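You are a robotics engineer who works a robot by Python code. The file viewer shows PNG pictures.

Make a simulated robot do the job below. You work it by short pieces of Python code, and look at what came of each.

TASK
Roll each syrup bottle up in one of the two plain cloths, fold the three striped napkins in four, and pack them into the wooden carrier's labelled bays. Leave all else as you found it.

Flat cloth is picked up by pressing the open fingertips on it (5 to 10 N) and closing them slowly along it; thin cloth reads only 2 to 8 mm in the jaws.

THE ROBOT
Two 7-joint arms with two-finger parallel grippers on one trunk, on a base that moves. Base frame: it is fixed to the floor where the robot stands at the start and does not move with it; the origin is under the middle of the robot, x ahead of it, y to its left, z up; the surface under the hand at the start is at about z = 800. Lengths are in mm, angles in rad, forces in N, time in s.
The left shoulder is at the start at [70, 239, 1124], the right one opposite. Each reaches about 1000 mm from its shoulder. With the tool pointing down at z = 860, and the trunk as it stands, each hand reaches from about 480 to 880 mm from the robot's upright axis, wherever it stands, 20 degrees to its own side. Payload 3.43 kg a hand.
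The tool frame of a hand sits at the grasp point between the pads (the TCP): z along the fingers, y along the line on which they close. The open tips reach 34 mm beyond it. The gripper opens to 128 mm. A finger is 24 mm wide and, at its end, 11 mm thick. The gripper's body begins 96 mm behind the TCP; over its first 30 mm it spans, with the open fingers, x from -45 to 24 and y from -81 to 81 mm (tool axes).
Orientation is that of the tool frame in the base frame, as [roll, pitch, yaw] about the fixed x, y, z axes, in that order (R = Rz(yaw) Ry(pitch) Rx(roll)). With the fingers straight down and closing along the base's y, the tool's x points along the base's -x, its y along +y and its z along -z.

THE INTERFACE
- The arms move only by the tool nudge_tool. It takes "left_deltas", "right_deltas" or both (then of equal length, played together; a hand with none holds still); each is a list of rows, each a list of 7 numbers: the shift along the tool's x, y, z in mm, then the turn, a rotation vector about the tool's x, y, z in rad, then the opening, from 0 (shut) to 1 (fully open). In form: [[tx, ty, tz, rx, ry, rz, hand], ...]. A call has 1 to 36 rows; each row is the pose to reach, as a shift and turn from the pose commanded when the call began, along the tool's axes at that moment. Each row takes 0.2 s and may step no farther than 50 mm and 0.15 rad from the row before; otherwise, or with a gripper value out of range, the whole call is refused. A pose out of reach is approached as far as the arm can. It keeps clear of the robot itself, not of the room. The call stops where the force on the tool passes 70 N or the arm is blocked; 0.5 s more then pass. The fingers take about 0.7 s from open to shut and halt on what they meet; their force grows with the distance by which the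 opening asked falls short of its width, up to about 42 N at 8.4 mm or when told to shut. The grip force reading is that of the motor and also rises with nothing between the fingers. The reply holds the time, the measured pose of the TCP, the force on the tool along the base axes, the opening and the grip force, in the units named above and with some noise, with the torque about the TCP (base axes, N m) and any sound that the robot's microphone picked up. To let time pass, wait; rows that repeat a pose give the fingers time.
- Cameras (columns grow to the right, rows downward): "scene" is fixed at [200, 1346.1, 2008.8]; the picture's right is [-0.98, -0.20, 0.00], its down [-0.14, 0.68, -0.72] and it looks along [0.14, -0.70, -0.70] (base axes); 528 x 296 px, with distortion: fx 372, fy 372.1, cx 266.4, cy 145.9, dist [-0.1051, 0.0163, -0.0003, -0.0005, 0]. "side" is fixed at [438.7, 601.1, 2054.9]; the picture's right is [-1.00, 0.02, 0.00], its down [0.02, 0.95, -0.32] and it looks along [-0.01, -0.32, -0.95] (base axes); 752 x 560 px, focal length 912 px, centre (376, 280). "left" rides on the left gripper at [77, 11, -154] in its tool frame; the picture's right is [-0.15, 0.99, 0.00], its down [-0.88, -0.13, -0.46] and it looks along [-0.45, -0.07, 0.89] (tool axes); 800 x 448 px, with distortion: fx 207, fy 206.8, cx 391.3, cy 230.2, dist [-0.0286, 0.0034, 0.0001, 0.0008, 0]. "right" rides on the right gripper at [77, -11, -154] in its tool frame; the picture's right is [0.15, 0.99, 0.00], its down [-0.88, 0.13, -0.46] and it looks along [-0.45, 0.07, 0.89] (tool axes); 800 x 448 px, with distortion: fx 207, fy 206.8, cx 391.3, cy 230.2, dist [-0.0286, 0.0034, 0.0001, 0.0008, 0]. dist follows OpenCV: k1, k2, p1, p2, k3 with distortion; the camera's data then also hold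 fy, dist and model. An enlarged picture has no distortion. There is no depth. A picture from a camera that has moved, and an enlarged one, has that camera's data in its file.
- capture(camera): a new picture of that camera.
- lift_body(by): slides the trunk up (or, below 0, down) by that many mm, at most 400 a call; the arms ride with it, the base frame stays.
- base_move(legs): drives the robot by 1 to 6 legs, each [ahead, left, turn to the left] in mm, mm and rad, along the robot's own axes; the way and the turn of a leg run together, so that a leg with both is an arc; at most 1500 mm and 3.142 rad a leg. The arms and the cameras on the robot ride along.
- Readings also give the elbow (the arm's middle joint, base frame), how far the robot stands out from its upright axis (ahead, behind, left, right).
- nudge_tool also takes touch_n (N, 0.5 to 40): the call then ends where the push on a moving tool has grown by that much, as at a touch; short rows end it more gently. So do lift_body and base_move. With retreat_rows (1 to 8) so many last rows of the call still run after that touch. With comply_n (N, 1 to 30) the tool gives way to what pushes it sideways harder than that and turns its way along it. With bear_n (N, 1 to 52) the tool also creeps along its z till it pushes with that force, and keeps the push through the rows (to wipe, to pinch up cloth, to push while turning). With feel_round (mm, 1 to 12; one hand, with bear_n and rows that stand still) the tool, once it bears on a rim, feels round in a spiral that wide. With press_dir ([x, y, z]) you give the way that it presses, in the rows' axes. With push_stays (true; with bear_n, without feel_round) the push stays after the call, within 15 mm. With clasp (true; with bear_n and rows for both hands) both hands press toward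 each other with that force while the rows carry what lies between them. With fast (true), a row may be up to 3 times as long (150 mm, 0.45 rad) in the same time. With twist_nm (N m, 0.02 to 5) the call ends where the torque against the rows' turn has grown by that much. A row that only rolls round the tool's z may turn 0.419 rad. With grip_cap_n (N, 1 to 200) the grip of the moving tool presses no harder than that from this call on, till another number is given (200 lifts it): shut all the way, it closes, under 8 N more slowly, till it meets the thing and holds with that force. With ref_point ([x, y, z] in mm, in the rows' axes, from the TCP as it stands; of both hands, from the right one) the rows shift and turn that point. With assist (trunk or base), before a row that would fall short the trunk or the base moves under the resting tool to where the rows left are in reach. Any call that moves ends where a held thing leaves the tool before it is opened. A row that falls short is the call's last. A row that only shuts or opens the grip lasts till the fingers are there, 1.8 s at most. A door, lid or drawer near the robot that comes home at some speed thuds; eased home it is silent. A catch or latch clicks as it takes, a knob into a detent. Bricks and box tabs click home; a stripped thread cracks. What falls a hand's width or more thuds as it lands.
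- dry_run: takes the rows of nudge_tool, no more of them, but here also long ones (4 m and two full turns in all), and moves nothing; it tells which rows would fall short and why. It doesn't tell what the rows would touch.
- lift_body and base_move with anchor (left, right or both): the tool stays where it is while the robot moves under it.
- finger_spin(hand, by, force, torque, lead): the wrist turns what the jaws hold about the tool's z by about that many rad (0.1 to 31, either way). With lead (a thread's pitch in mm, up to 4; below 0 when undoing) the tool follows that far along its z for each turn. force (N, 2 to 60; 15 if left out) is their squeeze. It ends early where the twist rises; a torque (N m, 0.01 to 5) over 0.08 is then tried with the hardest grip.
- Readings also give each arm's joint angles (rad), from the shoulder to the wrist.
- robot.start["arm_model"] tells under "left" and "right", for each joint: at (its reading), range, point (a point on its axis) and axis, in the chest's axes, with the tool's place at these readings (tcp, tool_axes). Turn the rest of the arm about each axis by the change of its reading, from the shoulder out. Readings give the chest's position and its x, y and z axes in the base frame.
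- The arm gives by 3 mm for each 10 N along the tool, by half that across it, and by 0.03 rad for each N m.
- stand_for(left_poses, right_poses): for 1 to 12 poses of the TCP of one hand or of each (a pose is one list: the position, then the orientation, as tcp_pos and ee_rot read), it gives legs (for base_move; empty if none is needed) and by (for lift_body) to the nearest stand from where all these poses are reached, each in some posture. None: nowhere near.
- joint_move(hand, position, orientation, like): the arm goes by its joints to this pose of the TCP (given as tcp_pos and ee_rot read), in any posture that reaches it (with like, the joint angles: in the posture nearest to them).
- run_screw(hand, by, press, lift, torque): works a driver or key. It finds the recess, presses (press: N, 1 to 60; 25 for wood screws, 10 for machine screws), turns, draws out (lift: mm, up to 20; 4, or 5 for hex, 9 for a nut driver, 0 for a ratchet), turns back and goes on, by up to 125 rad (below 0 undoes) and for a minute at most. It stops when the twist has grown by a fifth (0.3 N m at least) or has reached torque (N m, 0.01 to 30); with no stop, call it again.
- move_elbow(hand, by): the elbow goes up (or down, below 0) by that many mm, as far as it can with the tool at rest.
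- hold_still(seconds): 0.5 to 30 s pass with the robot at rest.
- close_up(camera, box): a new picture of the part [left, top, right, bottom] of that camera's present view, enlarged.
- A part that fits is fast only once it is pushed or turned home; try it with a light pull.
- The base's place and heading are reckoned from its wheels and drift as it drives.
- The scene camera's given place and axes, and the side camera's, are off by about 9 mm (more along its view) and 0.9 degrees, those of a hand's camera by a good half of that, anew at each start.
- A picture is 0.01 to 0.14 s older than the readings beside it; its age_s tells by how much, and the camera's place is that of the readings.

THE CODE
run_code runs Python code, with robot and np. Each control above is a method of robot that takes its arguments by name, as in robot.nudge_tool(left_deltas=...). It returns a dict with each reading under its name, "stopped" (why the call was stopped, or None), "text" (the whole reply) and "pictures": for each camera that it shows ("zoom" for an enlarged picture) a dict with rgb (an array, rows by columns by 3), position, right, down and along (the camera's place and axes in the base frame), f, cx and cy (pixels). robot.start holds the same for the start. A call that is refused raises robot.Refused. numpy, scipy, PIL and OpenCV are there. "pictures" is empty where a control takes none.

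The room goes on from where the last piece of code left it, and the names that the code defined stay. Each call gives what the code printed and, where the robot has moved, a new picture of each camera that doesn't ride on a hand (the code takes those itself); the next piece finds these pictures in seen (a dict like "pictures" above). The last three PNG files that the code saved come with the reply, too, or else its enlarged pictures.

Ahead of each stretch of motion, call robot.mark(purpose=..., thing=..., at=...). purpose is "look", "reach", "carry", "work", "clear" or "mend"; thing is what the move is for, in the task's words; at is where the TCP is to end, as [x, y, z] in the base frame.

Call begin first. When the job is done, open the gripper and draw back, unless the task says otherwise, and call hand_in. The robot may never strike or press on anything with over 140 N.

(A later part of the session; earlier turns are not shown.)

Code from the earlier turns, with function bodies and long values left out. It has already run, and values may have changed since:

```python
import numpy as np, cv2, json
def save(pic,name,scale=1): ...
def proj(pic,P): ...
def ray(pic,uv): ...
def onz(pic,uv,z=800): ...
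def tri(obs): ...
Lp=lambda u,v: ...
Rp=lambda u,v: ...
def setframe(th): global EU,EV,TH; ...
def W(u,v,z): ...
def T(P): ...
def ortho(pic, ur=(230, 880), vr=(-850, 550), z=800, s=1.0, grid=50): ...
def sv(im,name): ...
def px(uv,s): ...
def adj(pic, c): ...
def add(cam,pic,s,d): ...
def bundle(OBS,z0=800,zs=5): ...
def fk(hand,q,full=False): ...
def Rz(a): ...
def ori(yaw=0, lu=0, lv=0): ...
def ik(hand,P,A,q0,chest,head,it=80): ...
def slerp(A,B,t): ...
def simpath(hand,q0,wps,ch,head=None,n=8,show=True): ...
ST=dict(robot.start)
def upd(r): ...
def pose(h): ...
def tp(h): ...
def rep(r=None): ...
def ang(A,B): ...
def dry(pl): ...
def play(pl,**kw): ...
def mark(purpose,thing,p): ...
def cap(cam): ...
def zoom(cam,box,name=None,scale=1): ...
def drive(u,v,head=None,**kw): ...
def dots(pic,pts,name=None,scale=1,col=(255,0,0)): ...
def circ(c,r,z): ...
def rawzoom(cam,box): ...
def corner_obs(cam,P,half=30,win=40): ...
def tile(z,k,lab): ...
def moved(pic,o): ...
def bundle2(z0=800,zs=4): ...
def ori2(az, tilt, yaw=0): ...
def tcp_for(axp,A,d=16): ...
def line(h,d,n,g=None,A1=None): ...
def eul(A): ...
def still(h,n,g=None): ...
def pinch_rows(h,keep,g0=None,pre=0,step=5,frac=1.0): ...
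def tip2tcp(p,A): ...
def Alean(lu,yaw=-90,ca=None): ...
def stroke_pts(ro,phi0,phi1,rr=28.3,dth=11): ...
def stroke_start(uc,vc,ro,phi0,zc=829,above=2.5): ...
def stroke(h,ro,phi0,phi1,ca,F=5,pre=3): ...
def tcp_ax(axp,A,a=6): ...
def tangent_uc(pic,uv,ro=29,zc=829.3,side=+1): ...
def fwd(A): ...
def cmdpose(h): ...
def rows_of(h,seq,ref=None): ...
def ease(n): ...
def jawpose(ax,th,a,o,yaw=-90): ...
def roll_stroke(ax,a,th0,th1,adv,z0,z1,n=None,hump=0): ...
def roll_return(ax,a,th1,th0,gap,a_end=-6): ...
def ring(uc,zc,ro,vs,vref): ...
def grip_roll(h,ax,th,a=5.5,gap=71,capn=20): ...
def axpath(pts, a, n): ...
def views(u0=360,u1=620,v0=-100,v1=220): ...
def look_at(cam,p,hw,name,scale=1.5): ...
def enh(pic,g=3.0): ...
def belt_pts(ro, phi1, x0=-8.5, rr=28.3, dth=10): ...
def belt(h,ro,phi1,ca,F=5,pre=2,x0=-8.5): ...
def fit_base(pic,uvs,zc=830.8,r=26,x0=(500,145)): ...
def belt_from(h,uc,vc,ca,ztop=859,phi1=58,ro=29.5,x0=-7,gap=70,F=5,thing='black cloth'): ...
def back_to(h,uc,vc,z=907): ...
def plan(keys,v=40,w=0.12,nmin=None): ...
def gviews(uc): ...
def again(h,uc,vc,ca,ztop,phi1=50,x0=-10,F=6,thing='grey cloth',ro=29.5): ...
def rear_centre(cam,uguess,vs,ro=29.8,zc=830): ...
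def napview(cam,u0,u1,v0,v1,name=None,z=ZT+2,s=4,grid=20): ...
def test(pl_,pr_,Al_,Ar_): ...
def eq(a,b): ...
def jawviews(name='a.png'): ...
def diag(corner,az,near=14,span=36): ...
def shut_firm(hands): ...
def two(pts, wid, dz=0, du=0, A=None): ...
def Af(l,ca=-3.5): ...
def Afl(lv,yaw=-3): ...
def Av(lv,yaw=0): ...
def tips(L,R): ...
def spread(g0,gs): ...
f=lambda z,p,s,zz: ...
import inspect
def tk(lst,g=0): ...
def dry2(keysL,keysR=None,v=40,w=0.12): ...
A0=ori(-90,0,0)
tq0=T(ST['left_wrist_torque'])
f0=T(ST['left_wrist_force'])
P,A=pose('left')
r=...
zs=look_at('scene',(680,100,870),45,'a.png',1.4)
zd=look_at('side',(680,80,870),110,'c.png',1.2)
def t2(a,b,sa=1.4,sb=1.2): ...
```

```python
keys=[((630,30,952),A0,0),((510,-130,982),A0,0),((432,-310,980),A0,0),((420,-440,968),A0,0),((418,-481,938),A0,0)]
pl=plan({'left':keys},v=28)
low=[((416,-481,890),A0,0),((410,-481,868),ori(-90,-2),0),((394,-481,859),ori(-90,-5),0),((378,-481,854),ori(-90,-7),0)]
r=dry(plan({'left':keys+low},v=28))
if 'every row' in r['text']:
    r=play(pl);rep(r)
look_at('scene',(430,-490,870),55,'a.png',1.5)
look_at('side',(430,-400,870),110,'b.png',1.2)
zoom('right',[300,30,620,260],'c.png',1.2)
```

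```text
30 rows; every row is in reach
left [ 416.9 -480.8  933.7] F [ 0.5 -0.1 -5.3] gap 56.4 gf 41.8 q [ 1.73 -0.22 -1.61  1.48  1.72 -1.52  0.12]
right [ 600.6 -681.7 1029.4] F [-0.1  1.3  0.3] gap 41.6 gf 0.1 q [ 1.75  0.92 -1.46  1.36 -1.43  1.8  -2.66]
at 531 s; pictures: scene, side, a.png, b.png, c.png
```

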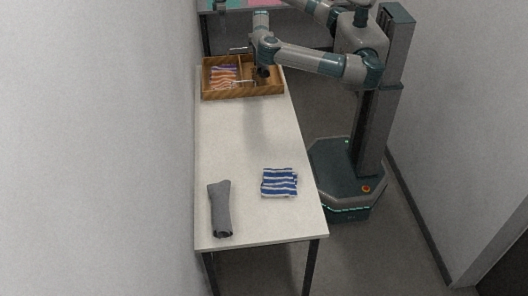

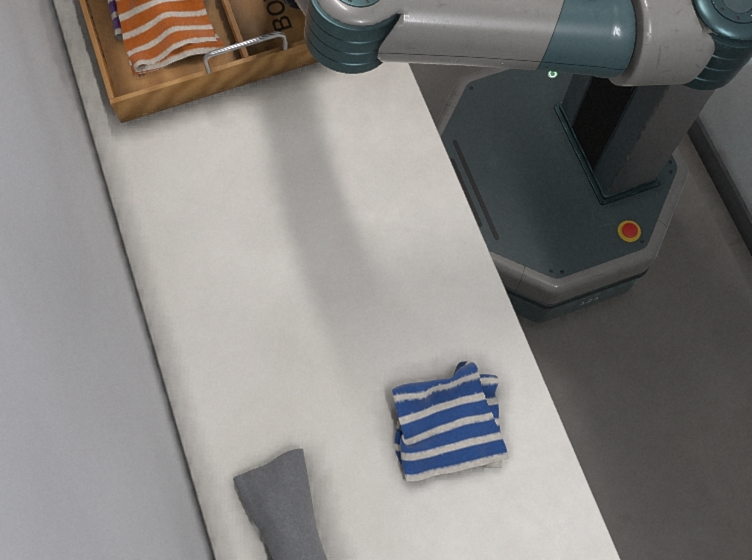

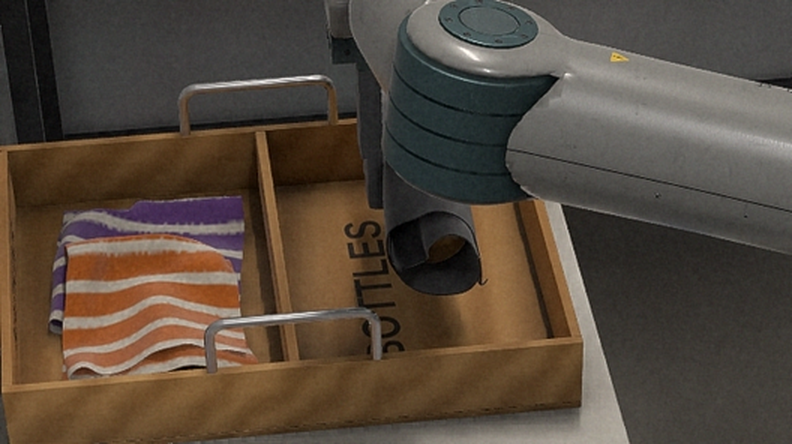

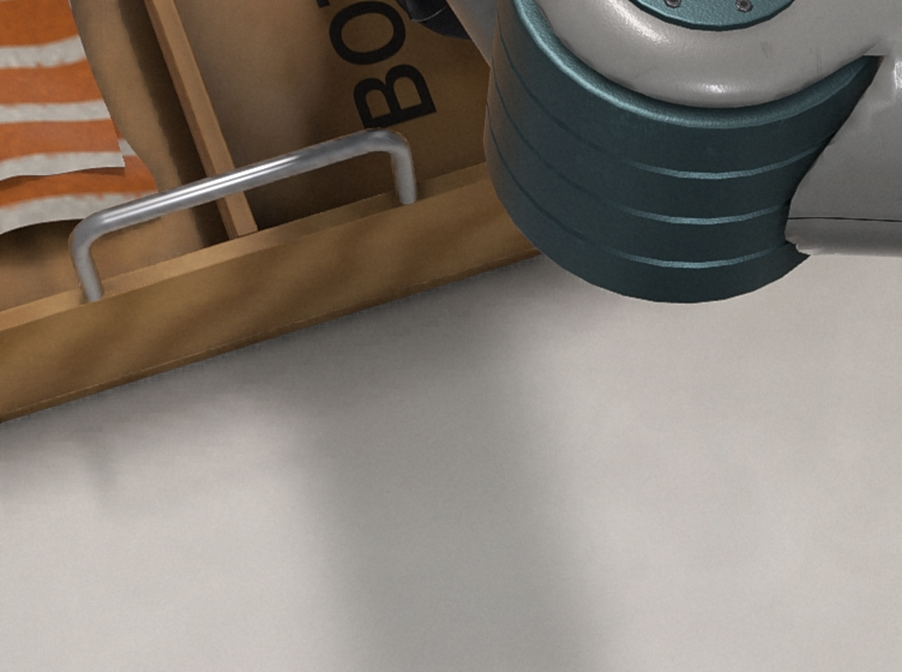

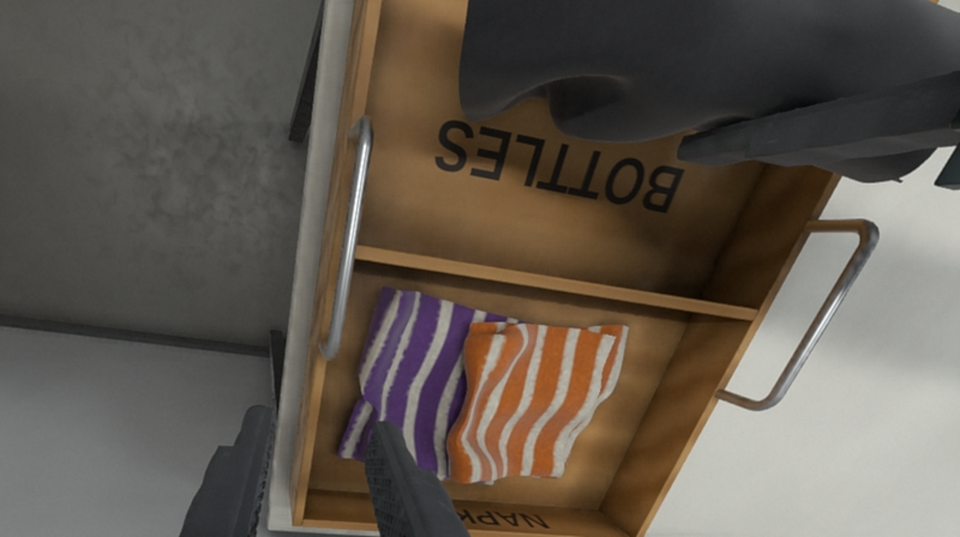

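```python
zr=zoom('right',[300,30,620,260])
sc=960/zr['rgb'].shape[1]
print([T(onz(zr,np.array([463,100])/sc,z)[0]).round(0) for z in(880,900,920)])
f0=T(ST['left_wrist_force'])
pl=plan({'left':[((417,-481,905),A0,0),((415,-481,880),A0,0)]},v=16)
r=play(pl);rep(r)
if not r['stopped'] and np.linalg.norm(T(ST['left_wrist_force'])-f0)<2.5:
    pl=plan({'left':[((411,-481,867),ori(-90,-2),0),((396,-481,860),ori(-90,-4.5),0),((381,-481,857),ori(-90,-7),0),((378,-481,852),ori(-90,-7),0)]},v=6)
    r=play(pl,touch_n=3.5);rep(r)
look_at('scene',(400,-490,840),45,'a.png',1.5)
zoom('right',[300,0,620,230],'b.png',1.2)
zoom('left',[260,90,540,330],'c.png',1.2)
```

```text
[array([ 447., -610.,  880.]), array([ 452., -617.,  900.]), array([ 457., -623.,  920.])]
left [ 415.2 -480.9  879. ] F [ 0.2 -0.1 -4.1] gap 56.4 gf 41.6 q [ 1.67 -0.22 -1.68  1.48  1.68 -1.45  0.12]
right [ 600.5 -681.8 1029.8] F [-0.4  1.2  0.1] gap 41.6 gf 0.0 q [ 1.75  0.91 -1.46  1.36 -1.43  1.81 -2.66]
left [ 378.  -481.2  851.1] F [ 1.5 -0.1 -2.6] gap 56.4 gf 42.2 q [ 1.67 -0.25 -1.74  1.66  1.52 -1.4   0.35]
right [ 600.6 -681.7 1029.5] F [-0.4  1.1  0.3] gap 41.6 gf 0.1 q [ 1.75  0.91 -1.46  1.36 -1.43  1.81 -2.66]
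at 536 s; pictures: scene, side, a.png, b.png, c.png
```

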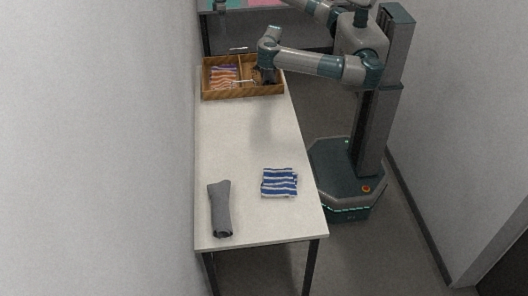

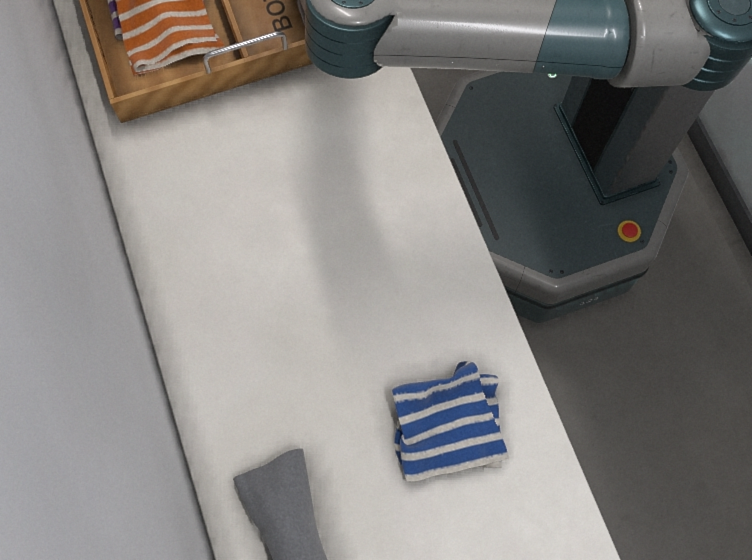

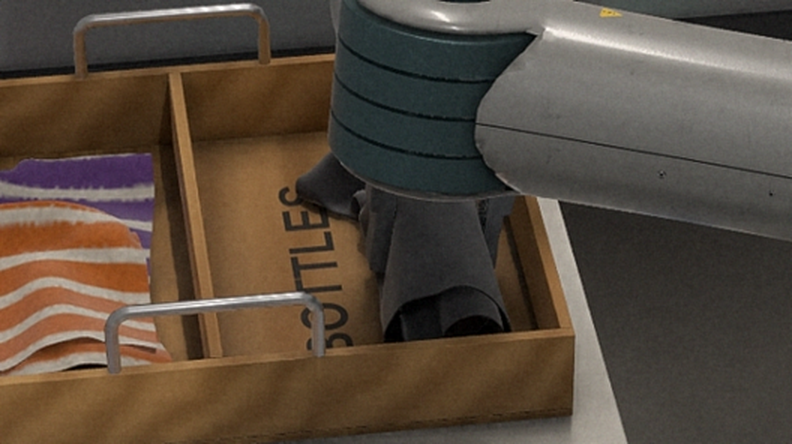

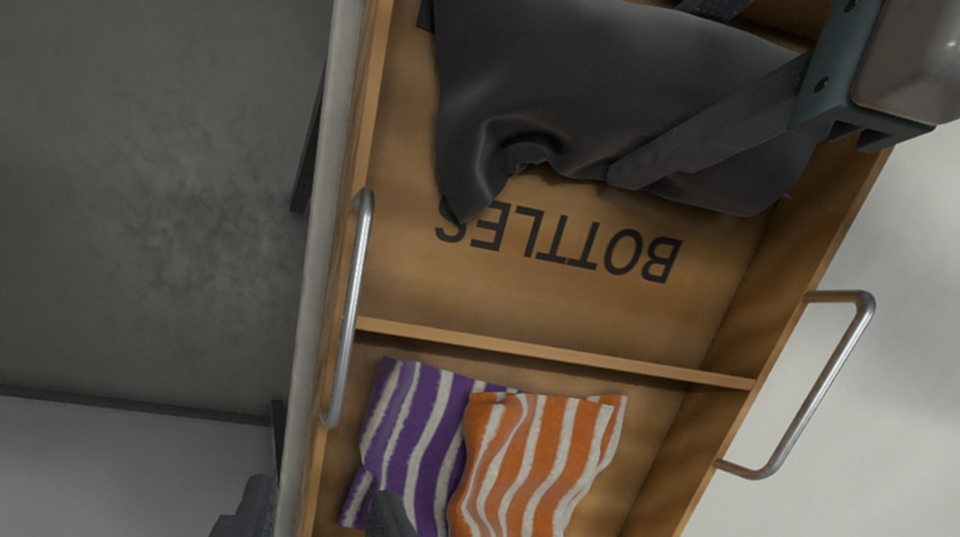

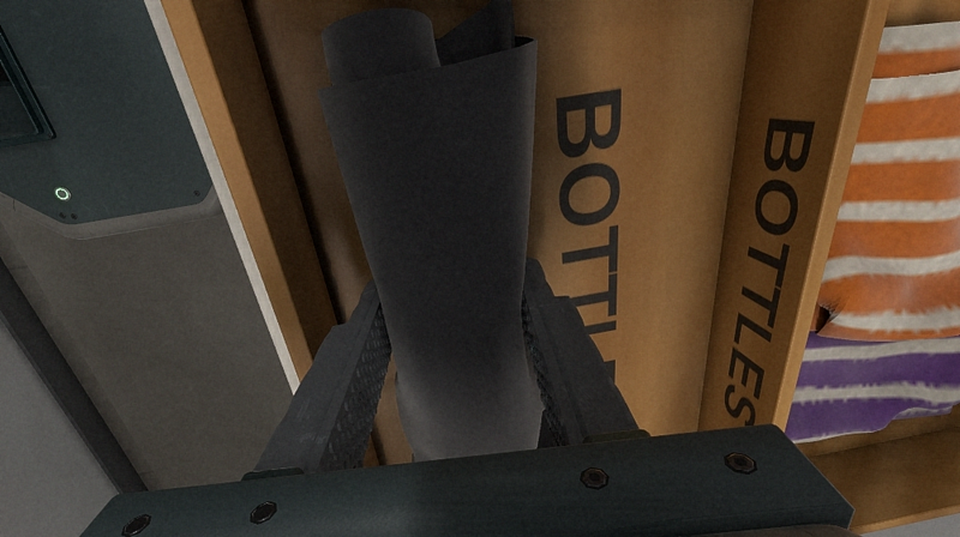

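```python
P,A=pose('left');p=T(P)
r=play({'left':[(W(*(p+[0,0,-0.8])),A,0),(W(*(p+[0,0,-1.4])),A,0)]});rep(r)
P,A=pose('left');p=T(P)
mark('clear','yellow syrup bottle rolled in the black cloth',(400,-470,945))
rows=[(W(*(p+[0,0,0])),A,57),(W(*(p+[1.5,0,0.3])),A,63),(W(*(p+[3.5,0,0.8])),A,70),(W(*(p+[5,0,1.5])),A,75),(W(*(p+[5,0,2])),A,75)]
r=play({'left':rows});rep(r)
zoom('left',[260,90,540,330],'c.png',1.2)
if np.linalg.norm(T(ST['left_wrist_force']))<4:
    pl=plan({'left':[((383,-481,870),ori(-90,-4),77),((384,-481,900),ori(-90,-2),84),((395,-470,945),ori(-90,-2),92)]},v=16)
    r=play(pl);rep(r)
look_at('scene',(400,-490,840),45,'a.png',1.5)
zoom('right',[300,0,620,230],'b.png',1.2)
zoom('left',[260,120,540,360],'c.png',1.2)
```

```text
left [ 378.1 -481.4  850.6] F [1.3 0.5 2.4] gap 56.4 gf 41.8 q [ 1.67 -0.25 -1.74  1.65  1.52 -1.4   0.35]
right [ 600.5 -681.6 1029.5] F [-0.6  1.1 -0.1] gap 41.6 gf 0.1 q [ 1.75  0.91 -1.46  1.36 -1.43  1.81 -2.66]
left [ 382.8 -481.1  850.9] F [-0.4 -0.2 -0.2] gap 75.2 gf 0.0 q [ 1.67 -0.25 -1.74  1.64  1.53 -1.41  0.33]
right [ 600.4 -681.7 1029.6] F [-0.5  1.   0.5] gap 41.6 gf 0.1 q [ 1.75  0.91 -1.46  1.36 -1.43  1.81 -2.66]
left [ 395.6 -469.6  945.4] F [ 0.6 -0.1  0. ] gap 92.2 gf 0.1 q [ 1.76 -0.19 -1.59  1.58  1.72 -1.51  0.2 ]
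right [ 600.4 -681.7 1029.4] F [-0.6  1.3  0.2] gap 41.6 gf 0.1 q [ 1.75  0.91 -1.46  1.36 -1.43  1.81 -2.66]
at 542 s; pictures: scene, side, a.png, b.png, c.png
```

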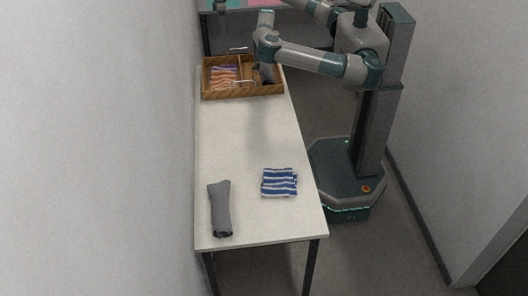

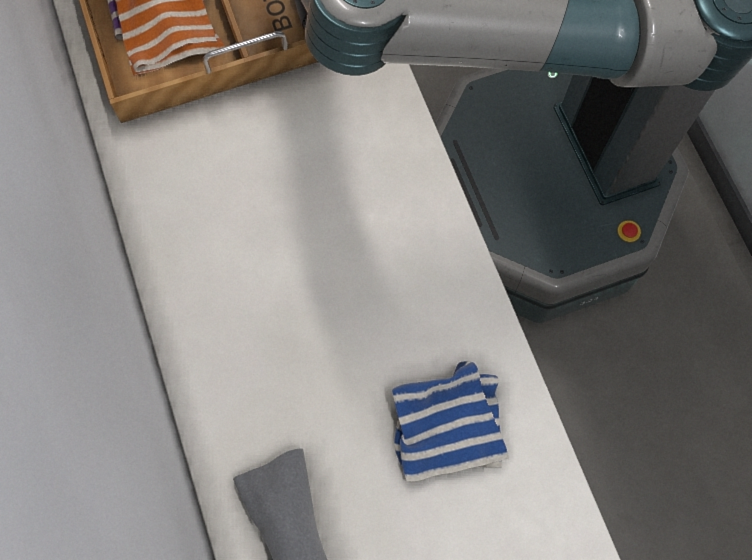

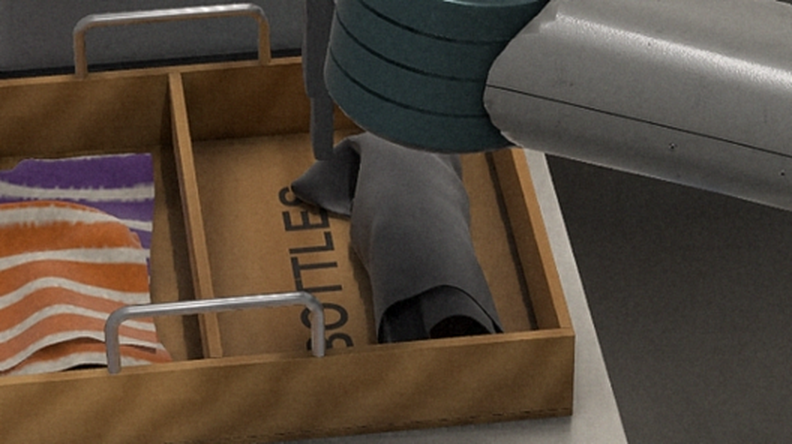

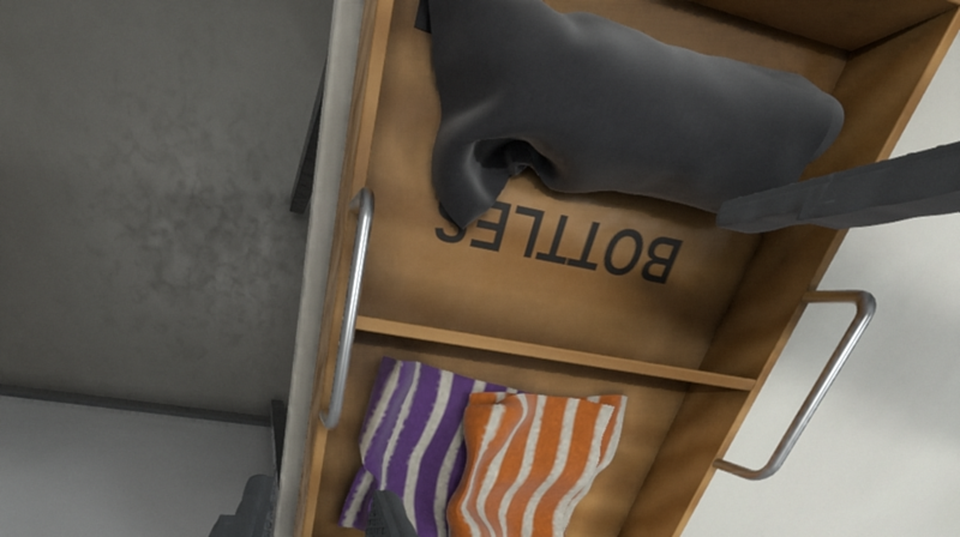

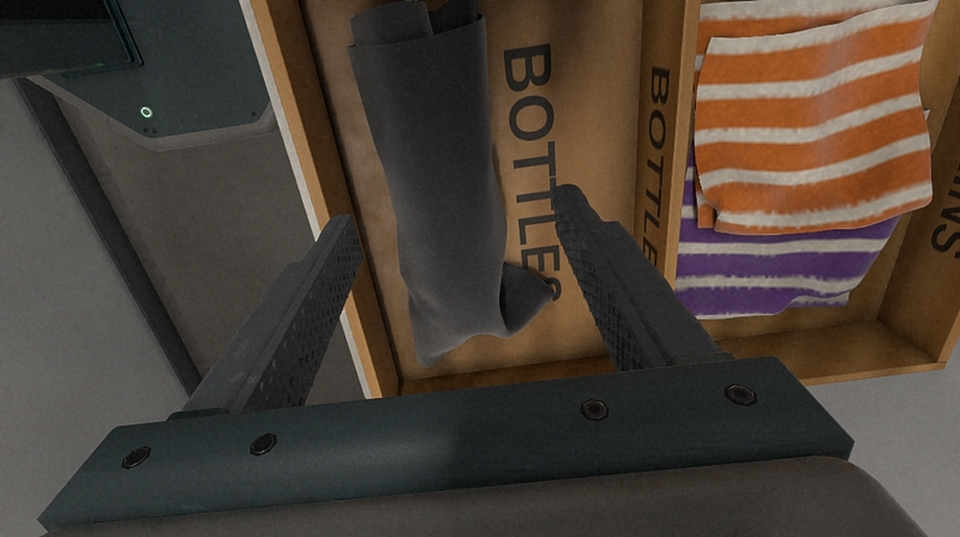

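```python
zl=zoom('left',[280,60,560,350])
sv(ortho(zl,(300,560),(-680,-320),835,s=2.5,grid=25),'a.png')
napview('scene',620,760,200,510,'b.png',z=835,s=3,grid=25)
look_at('scene',(686,400,830),35,'c.png',1.6)
```

```text
at 542 s; pictures: a.png, b.png, c.png
```

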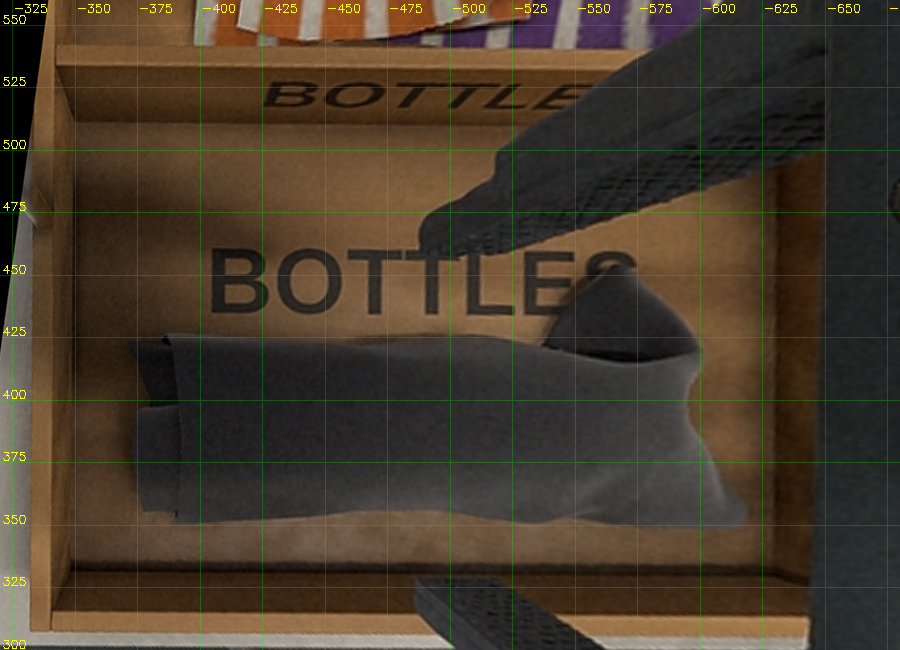

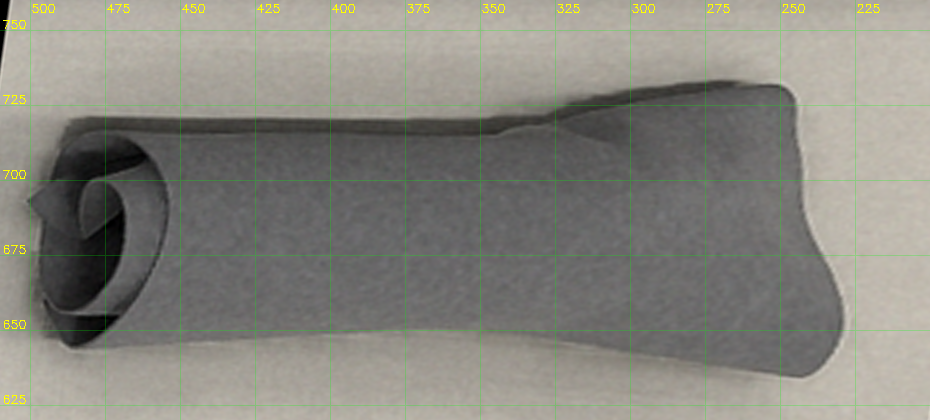

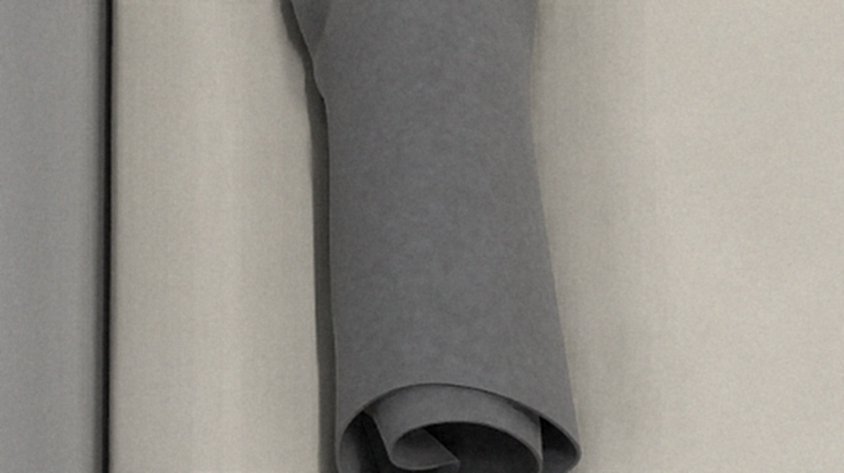

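```python
A1=ori(-90,-8,0)
g=tcp_for((684,369,831),A1,15)
mark('reach','brown syrup bottle rolled in the grey cloth',tuple(g))
pl=plan({'left':[((412,-400,972),ori(-90,-3),92),((480,-150,980),ori(-90,-5),92),((600,200,965),A1,92),((662,350,935),A1,92),((675,369,895),A1,92),(tuple(g),A1,92)]},v=36)
r=dry(pl)
if 'every row' in r['text']:
    r=play(pl);rep(r)
    look_at('scene',(685,380,840),45,'a.png',1.4)
    zoom('left',[260,90,540,330],'b.png',1.2)
```

```text
29 rows; every row is in reach
left [684.8 367.7 843.7] F [0.2 0.3 0.3] gap 92.2 gf 0.0 q [ 1.49  0.84 -1.54  0.68  1.59 -1.37 -1.74]
right [ 600.4 -680.6 1030.1] F [-0.5  1.4  0.2] gap 41.6 gf 0.0 q [ 1.74  0.92 -1.46  1.36 -1.43  1.8  -2.66]
at 549 s; pictures: scene, side, a.png, b.png
```

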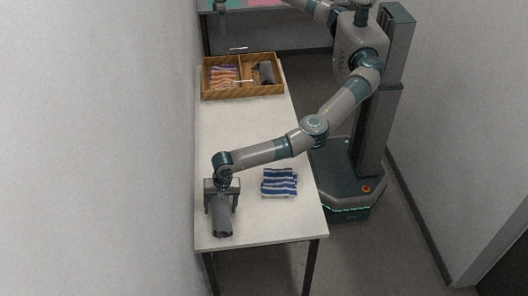

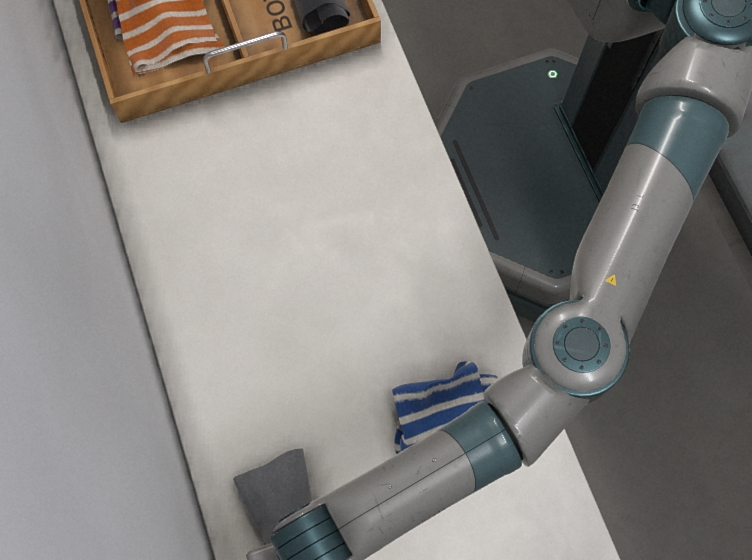

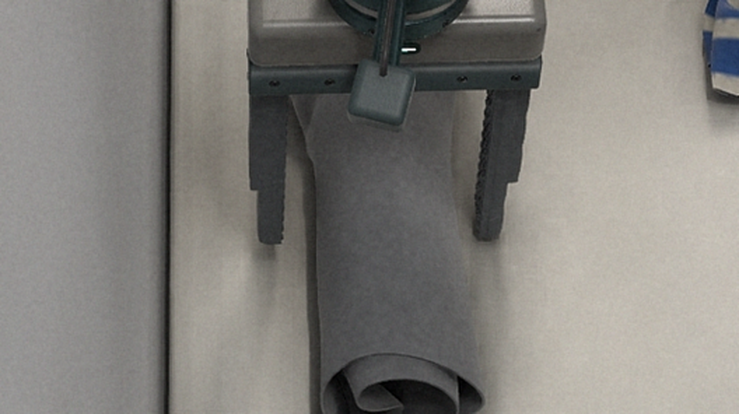

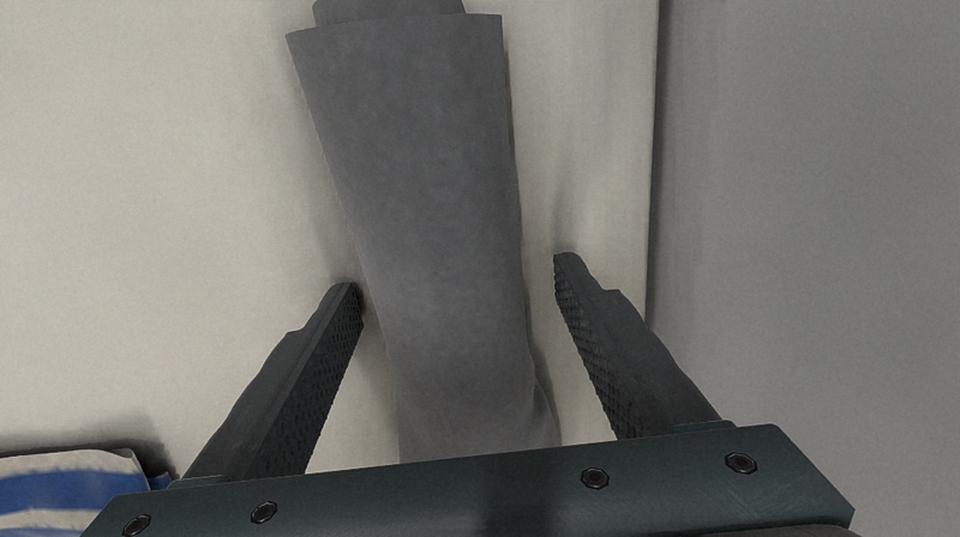

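```python
f0=T(ST['left_wrist_force'])
P,A=pose('left');p=T(P)
r=play({'left':[(W(*(p+[d,0,0.5])),A,g) for d,g in((-1.5,82),(-3,72),(-3,63),(-3,56),(-3,45),(-3,0))]});rep(r)
zg=tp('left')[2]
if ST['left_finger_gap']>50 and np.linalg.norm(T(ST['left_wrist_force'])-f0)<12:
    mark('carry','brown syrup bottle rolled in the grey cloth',(468,-481,854))
    r=play(plan({'left':[((677,365,872),A1,0),((655,340,925),A1,0)]},v=16));rep(r)
zs=look_at('scene',(655,380,880),45,'a.png',1.4)
zoom('left',[260,90,540,330],'b.png',1.2)
zd=look_at('side',(655,260,880),110,'c.png',1.2)
```

```text
left [682.1 367.9 844.1] F [ 1.  -0.3  0.7] gap 56.9 gf 42.2 q [ 1.49  0.85 -1.54  0.69  1.59 -1.37 -1.74]
right [ 600.5 -680.5 1030. ] F [-0.7  1.1  0.3] gap 41.6 gf 0.0 q [ 1.74  0.92 -1.46  1.36 -1.43  1.8  -2.66]
left [654.  340.4 924.5] F [ 1.  -0.  -5.9] gap 56.9 gf 42.7 q [ 1.6   0.98 -1.52  1.02  1.53 -1.5  -1.52]
right [ 600.7 -680.2 1030.1] F [-0.3  1.2  0.2] gap 41.6 gf 0.1 q [ 1.74  0.92 -1.46  1.36 -1.43  1.8  -2.66]
at 557 s; pictures: scene, side, a.png, b.png, c.png
```

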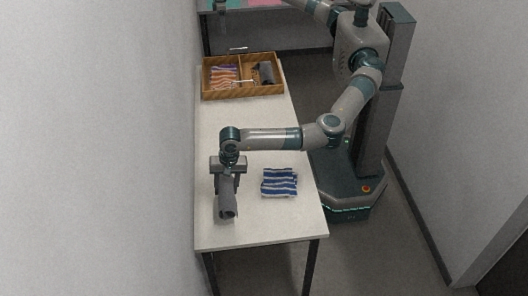

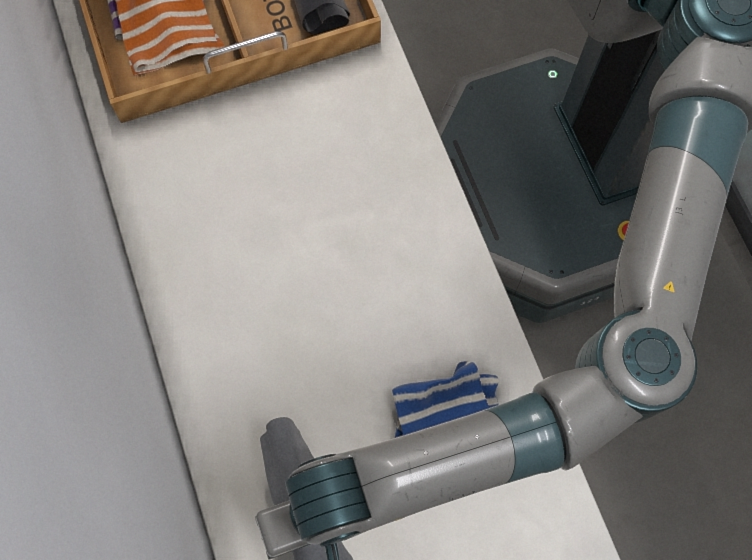

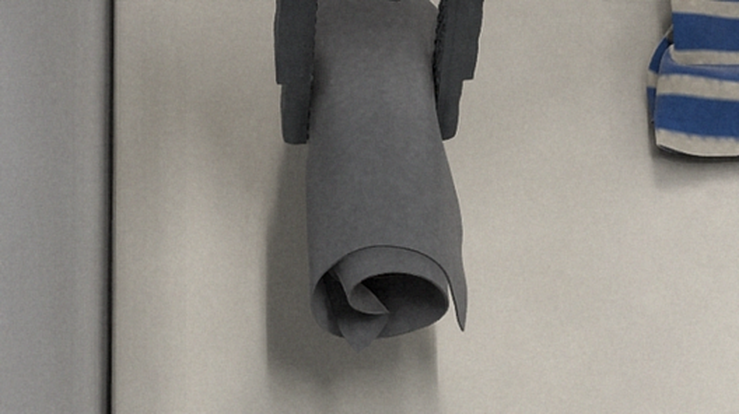

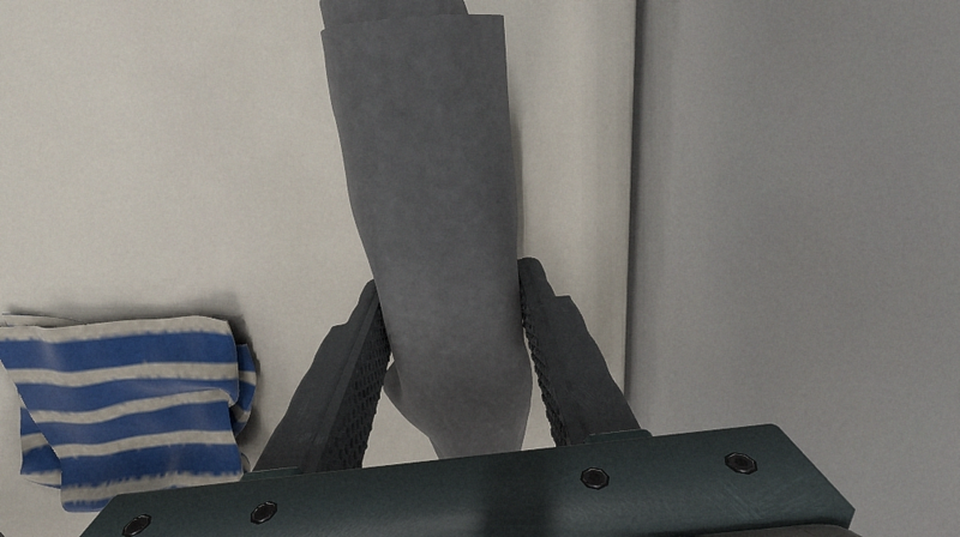

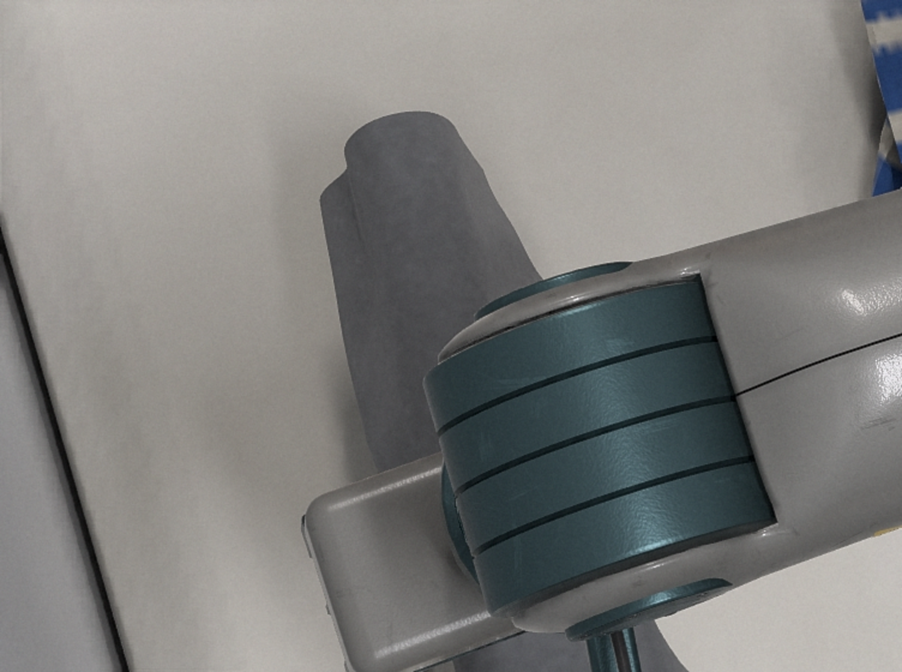

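```python
keys=[((605,210,975),A1,0),((520,-80,1003),A1,0),((477,-380,1004),A1,0),((471,-468,990),A1,0),((471,-481,945),A1,0)]
pl=plan({'left':keys},v=30)
r=dry(plan({'left':keys+[((470,-481,880),A1,0),((464,-481,852),A1,0)]},v=30))
if 'every row' in r['text']:
    r=play(pl);rep(r)
look_at('scene',(470,-490,870),50,'a.png',1.5)
zr=zoom('right',[300,30,620,260],'b.png',1.2)
zl=zoom('left',[260,90,540,330],'c.png',1.2)
```

```text
35 rows; every row is in reach
left [ 470.  -481.6  944.1] F [ 0.8  0.2 -4.6] gap 56.9 gf 41.8 q [ 1.71 -0.22 -1.58  1.4   1.58 -1.56  0.05]
right [ 600.6 -681.7 1029.4] F [-0.1  1.2 -0.1] gap 41.6 gf 0.1 q [ 1.74  0.92 -1.46  1.36 -1.43  1.8  -2.66]
at 565 s; pictures: scene, side, a.png, b.png, c.png
```

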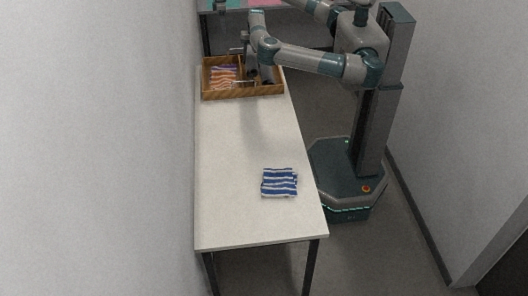

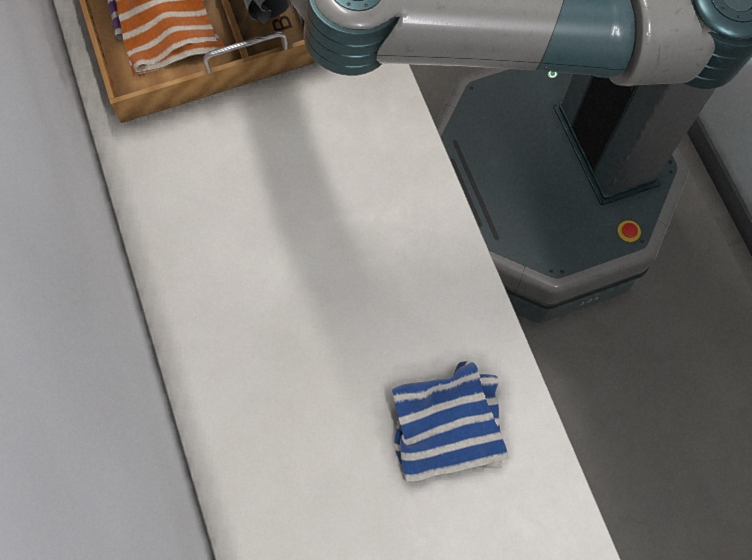

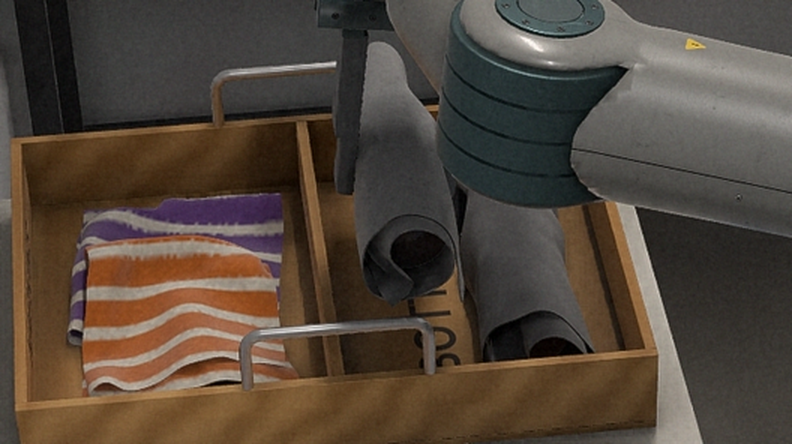

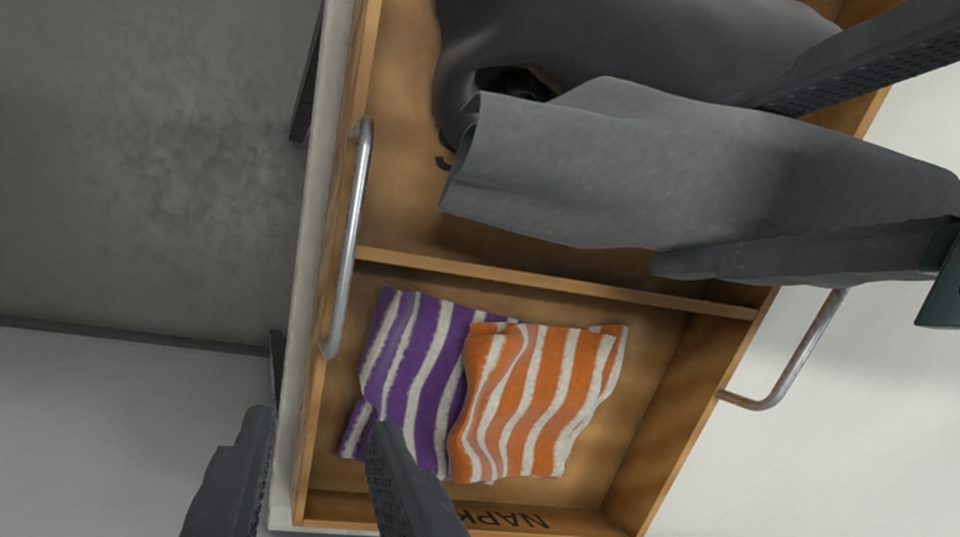

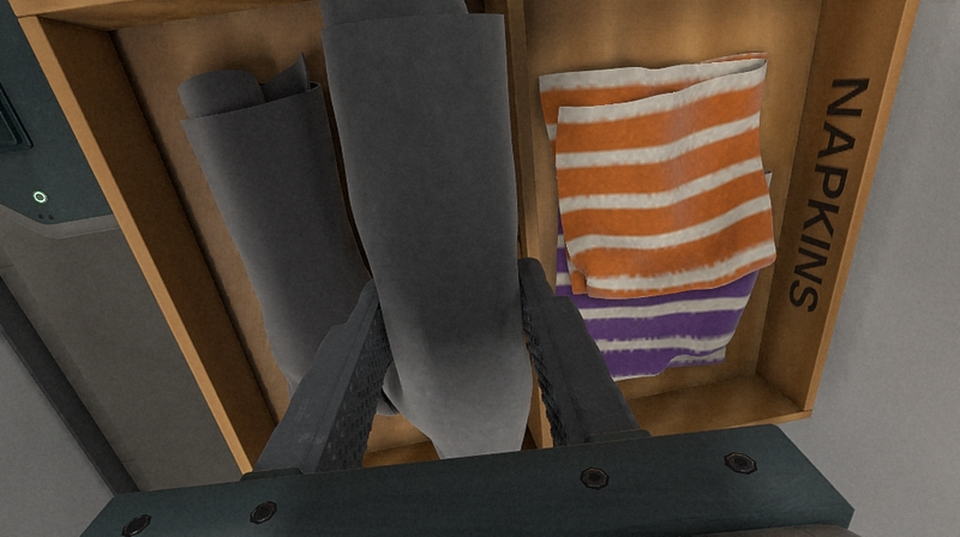

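```python
sc=960/zr['rgb'].shape[1]
fu=T(onz(zr,np.array([662,279])/sc,916)[0]);dv=T(onz(zr,np.array([600,284])/sc,862)[0]);print('finger outer',fu.round(1),'divider inner top',dv.round(1))
if dv[0]-fu[0]>2:
    pl=plan({'left':[((471,-481,900),A1,0),((471,-481,876),A1,0),((468,-481,863),A1,0),((464,-481,857),A1,0),((463.5,-481,851),A1,0)]},v=7)
    r=play(pl,touch_n=4.5);rep(r)
    look_at('scene',(450,-490,850),45,'a.png',1.5)
    zr=zoom('right',[300,30,620,260],'b.png',1.2)
    zl=zoom('left',[260,90,540,330],'c.png',1.2)
```

```text
finger outer [ 516.4 -483.5  916. ] divider inner top [ 523.4 -480.7  862. ]
left [ 463.8 -480.4  850.4] F [-0.4 -0.5 -4.1] gap 56.9 gf 41.9 q [ 1.59 -0.22 -1.7   1.44  1.46 -1.46  0.1 ]
right [ 600.6 -681.7 1029.4] F [-0.1  1.4  0.1] gap 41.6 gf 0.0 q [ 1.74  0.92 -1.46  1.36 -1.43  1.8  -2.66]
at 569 s; pictures: scene, side, a.png, b.png, c.png
```

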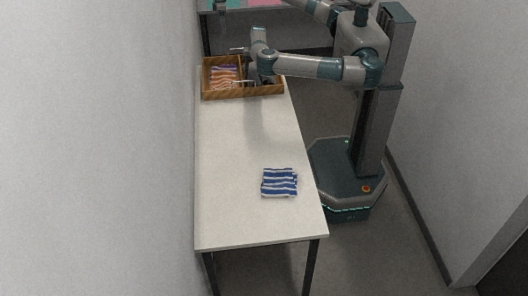

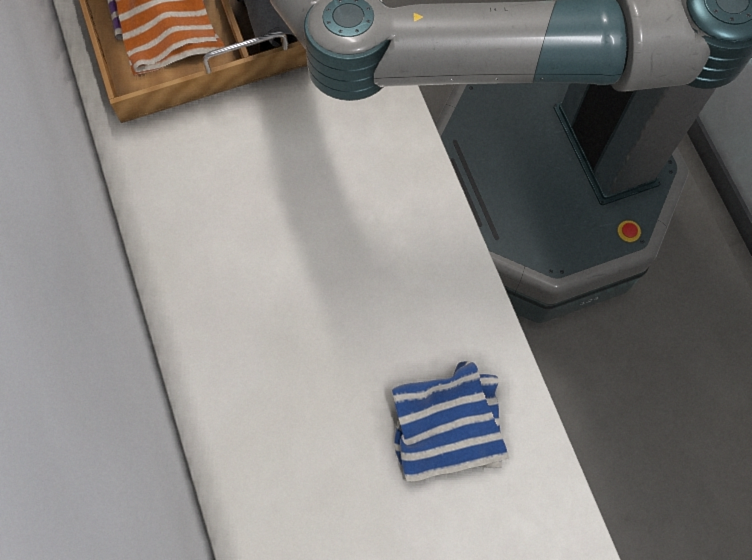

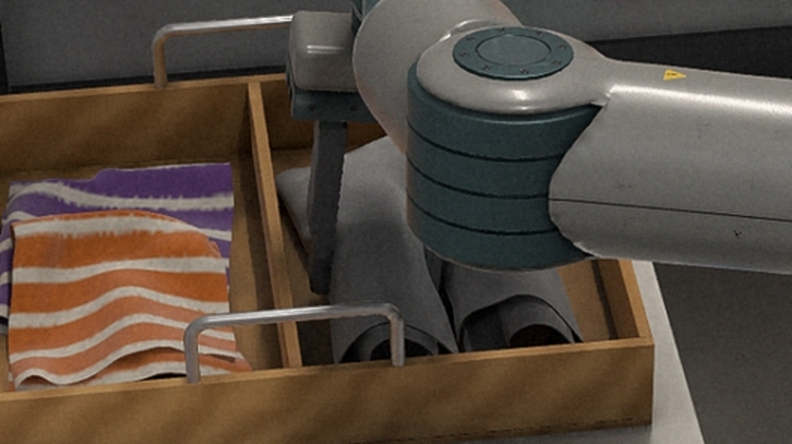

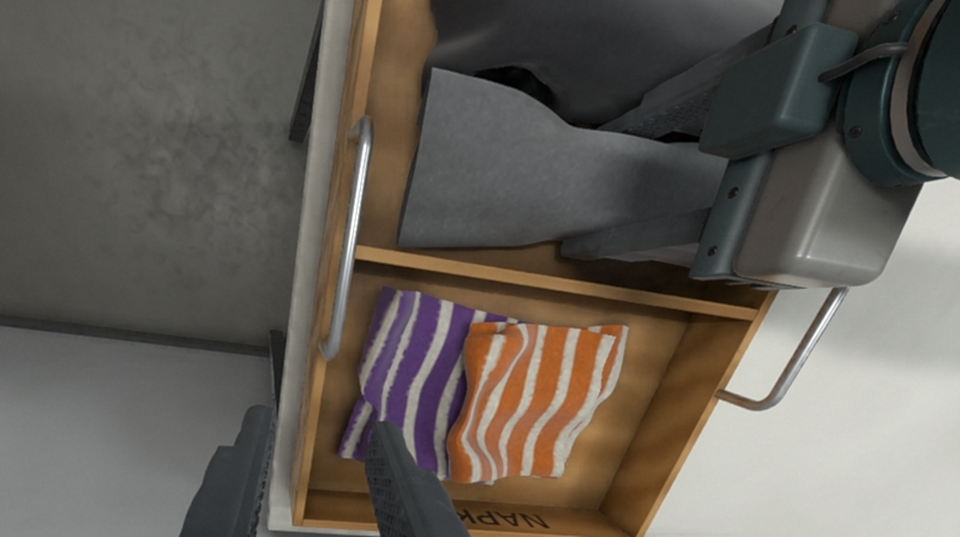

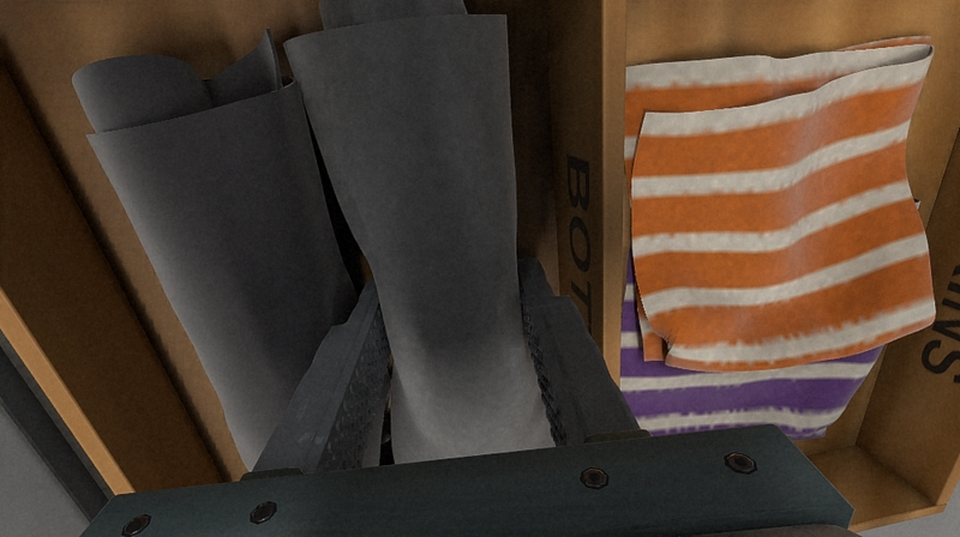

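```python
P,A=pose('left');p=T(P)
r=play({'left':[(W(*(p+[0,0,-d])),A,0) for d in(0.8,1.6,2.2)]},touch_n=3.5);rep(r)
P,A=pose('left');p=T(P)
if T(ST['left_wrist_force'])[2]>-2.5:
    mark('clear','brown syrup bottle rolled in the grey cloth',(462,-470,950))
    rows=[(W(*(p+[0,0,0])),A,58),(W(*(p+[0.5,0,0.3])),A,63),(W(*(p+[1,0,0.8])),A,68),(W(*(p+[1.5,0,1.5])),A,71),(W(*(p+[1.5,0,2])),A,71)]
    r=play({'left':rows});rep(r)
    if np.linalg.norm(T(ST['left_wrist_force']))<4:
        pl=plan({'left':[((463.5,-481,870),A1,72),((460,-481,900),A1,76),((456,-474,950),A1,84)]},v=14)
        r=play(pl);rep(r)
look_at('scene',(500,-490,850),50,'a.png',1.5)
zr=zoom('right',[300,30,620,260],'b.png',1.2)
zl=zoom('left',[260,90,560,350],'c.png',1.2)
```

```text
STOPPED: stopped in row 3 (left hand): the force on the tool changed by as much as was asked; the commanded pose now lies on the row's line, as far along as the tool got
left [ 463.8 -480.3  850.2] F [ 0.2 -0.3 -3.2] gap 56.9 gf 42.4 q [ 1.59 -0.22 -1.69  1.44  1.46 -1.46  0.1 ]
right [ 600.6 -681.8 1029.2] F [-0.2  1.   0.1] gap 41.6 gf 0.0 q [ 1.74  0.92 -1.46  1.36 -1.43  1.8  -2.66]
at 570 s; pictures: scene, side, a.png, b.png, c.png
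```

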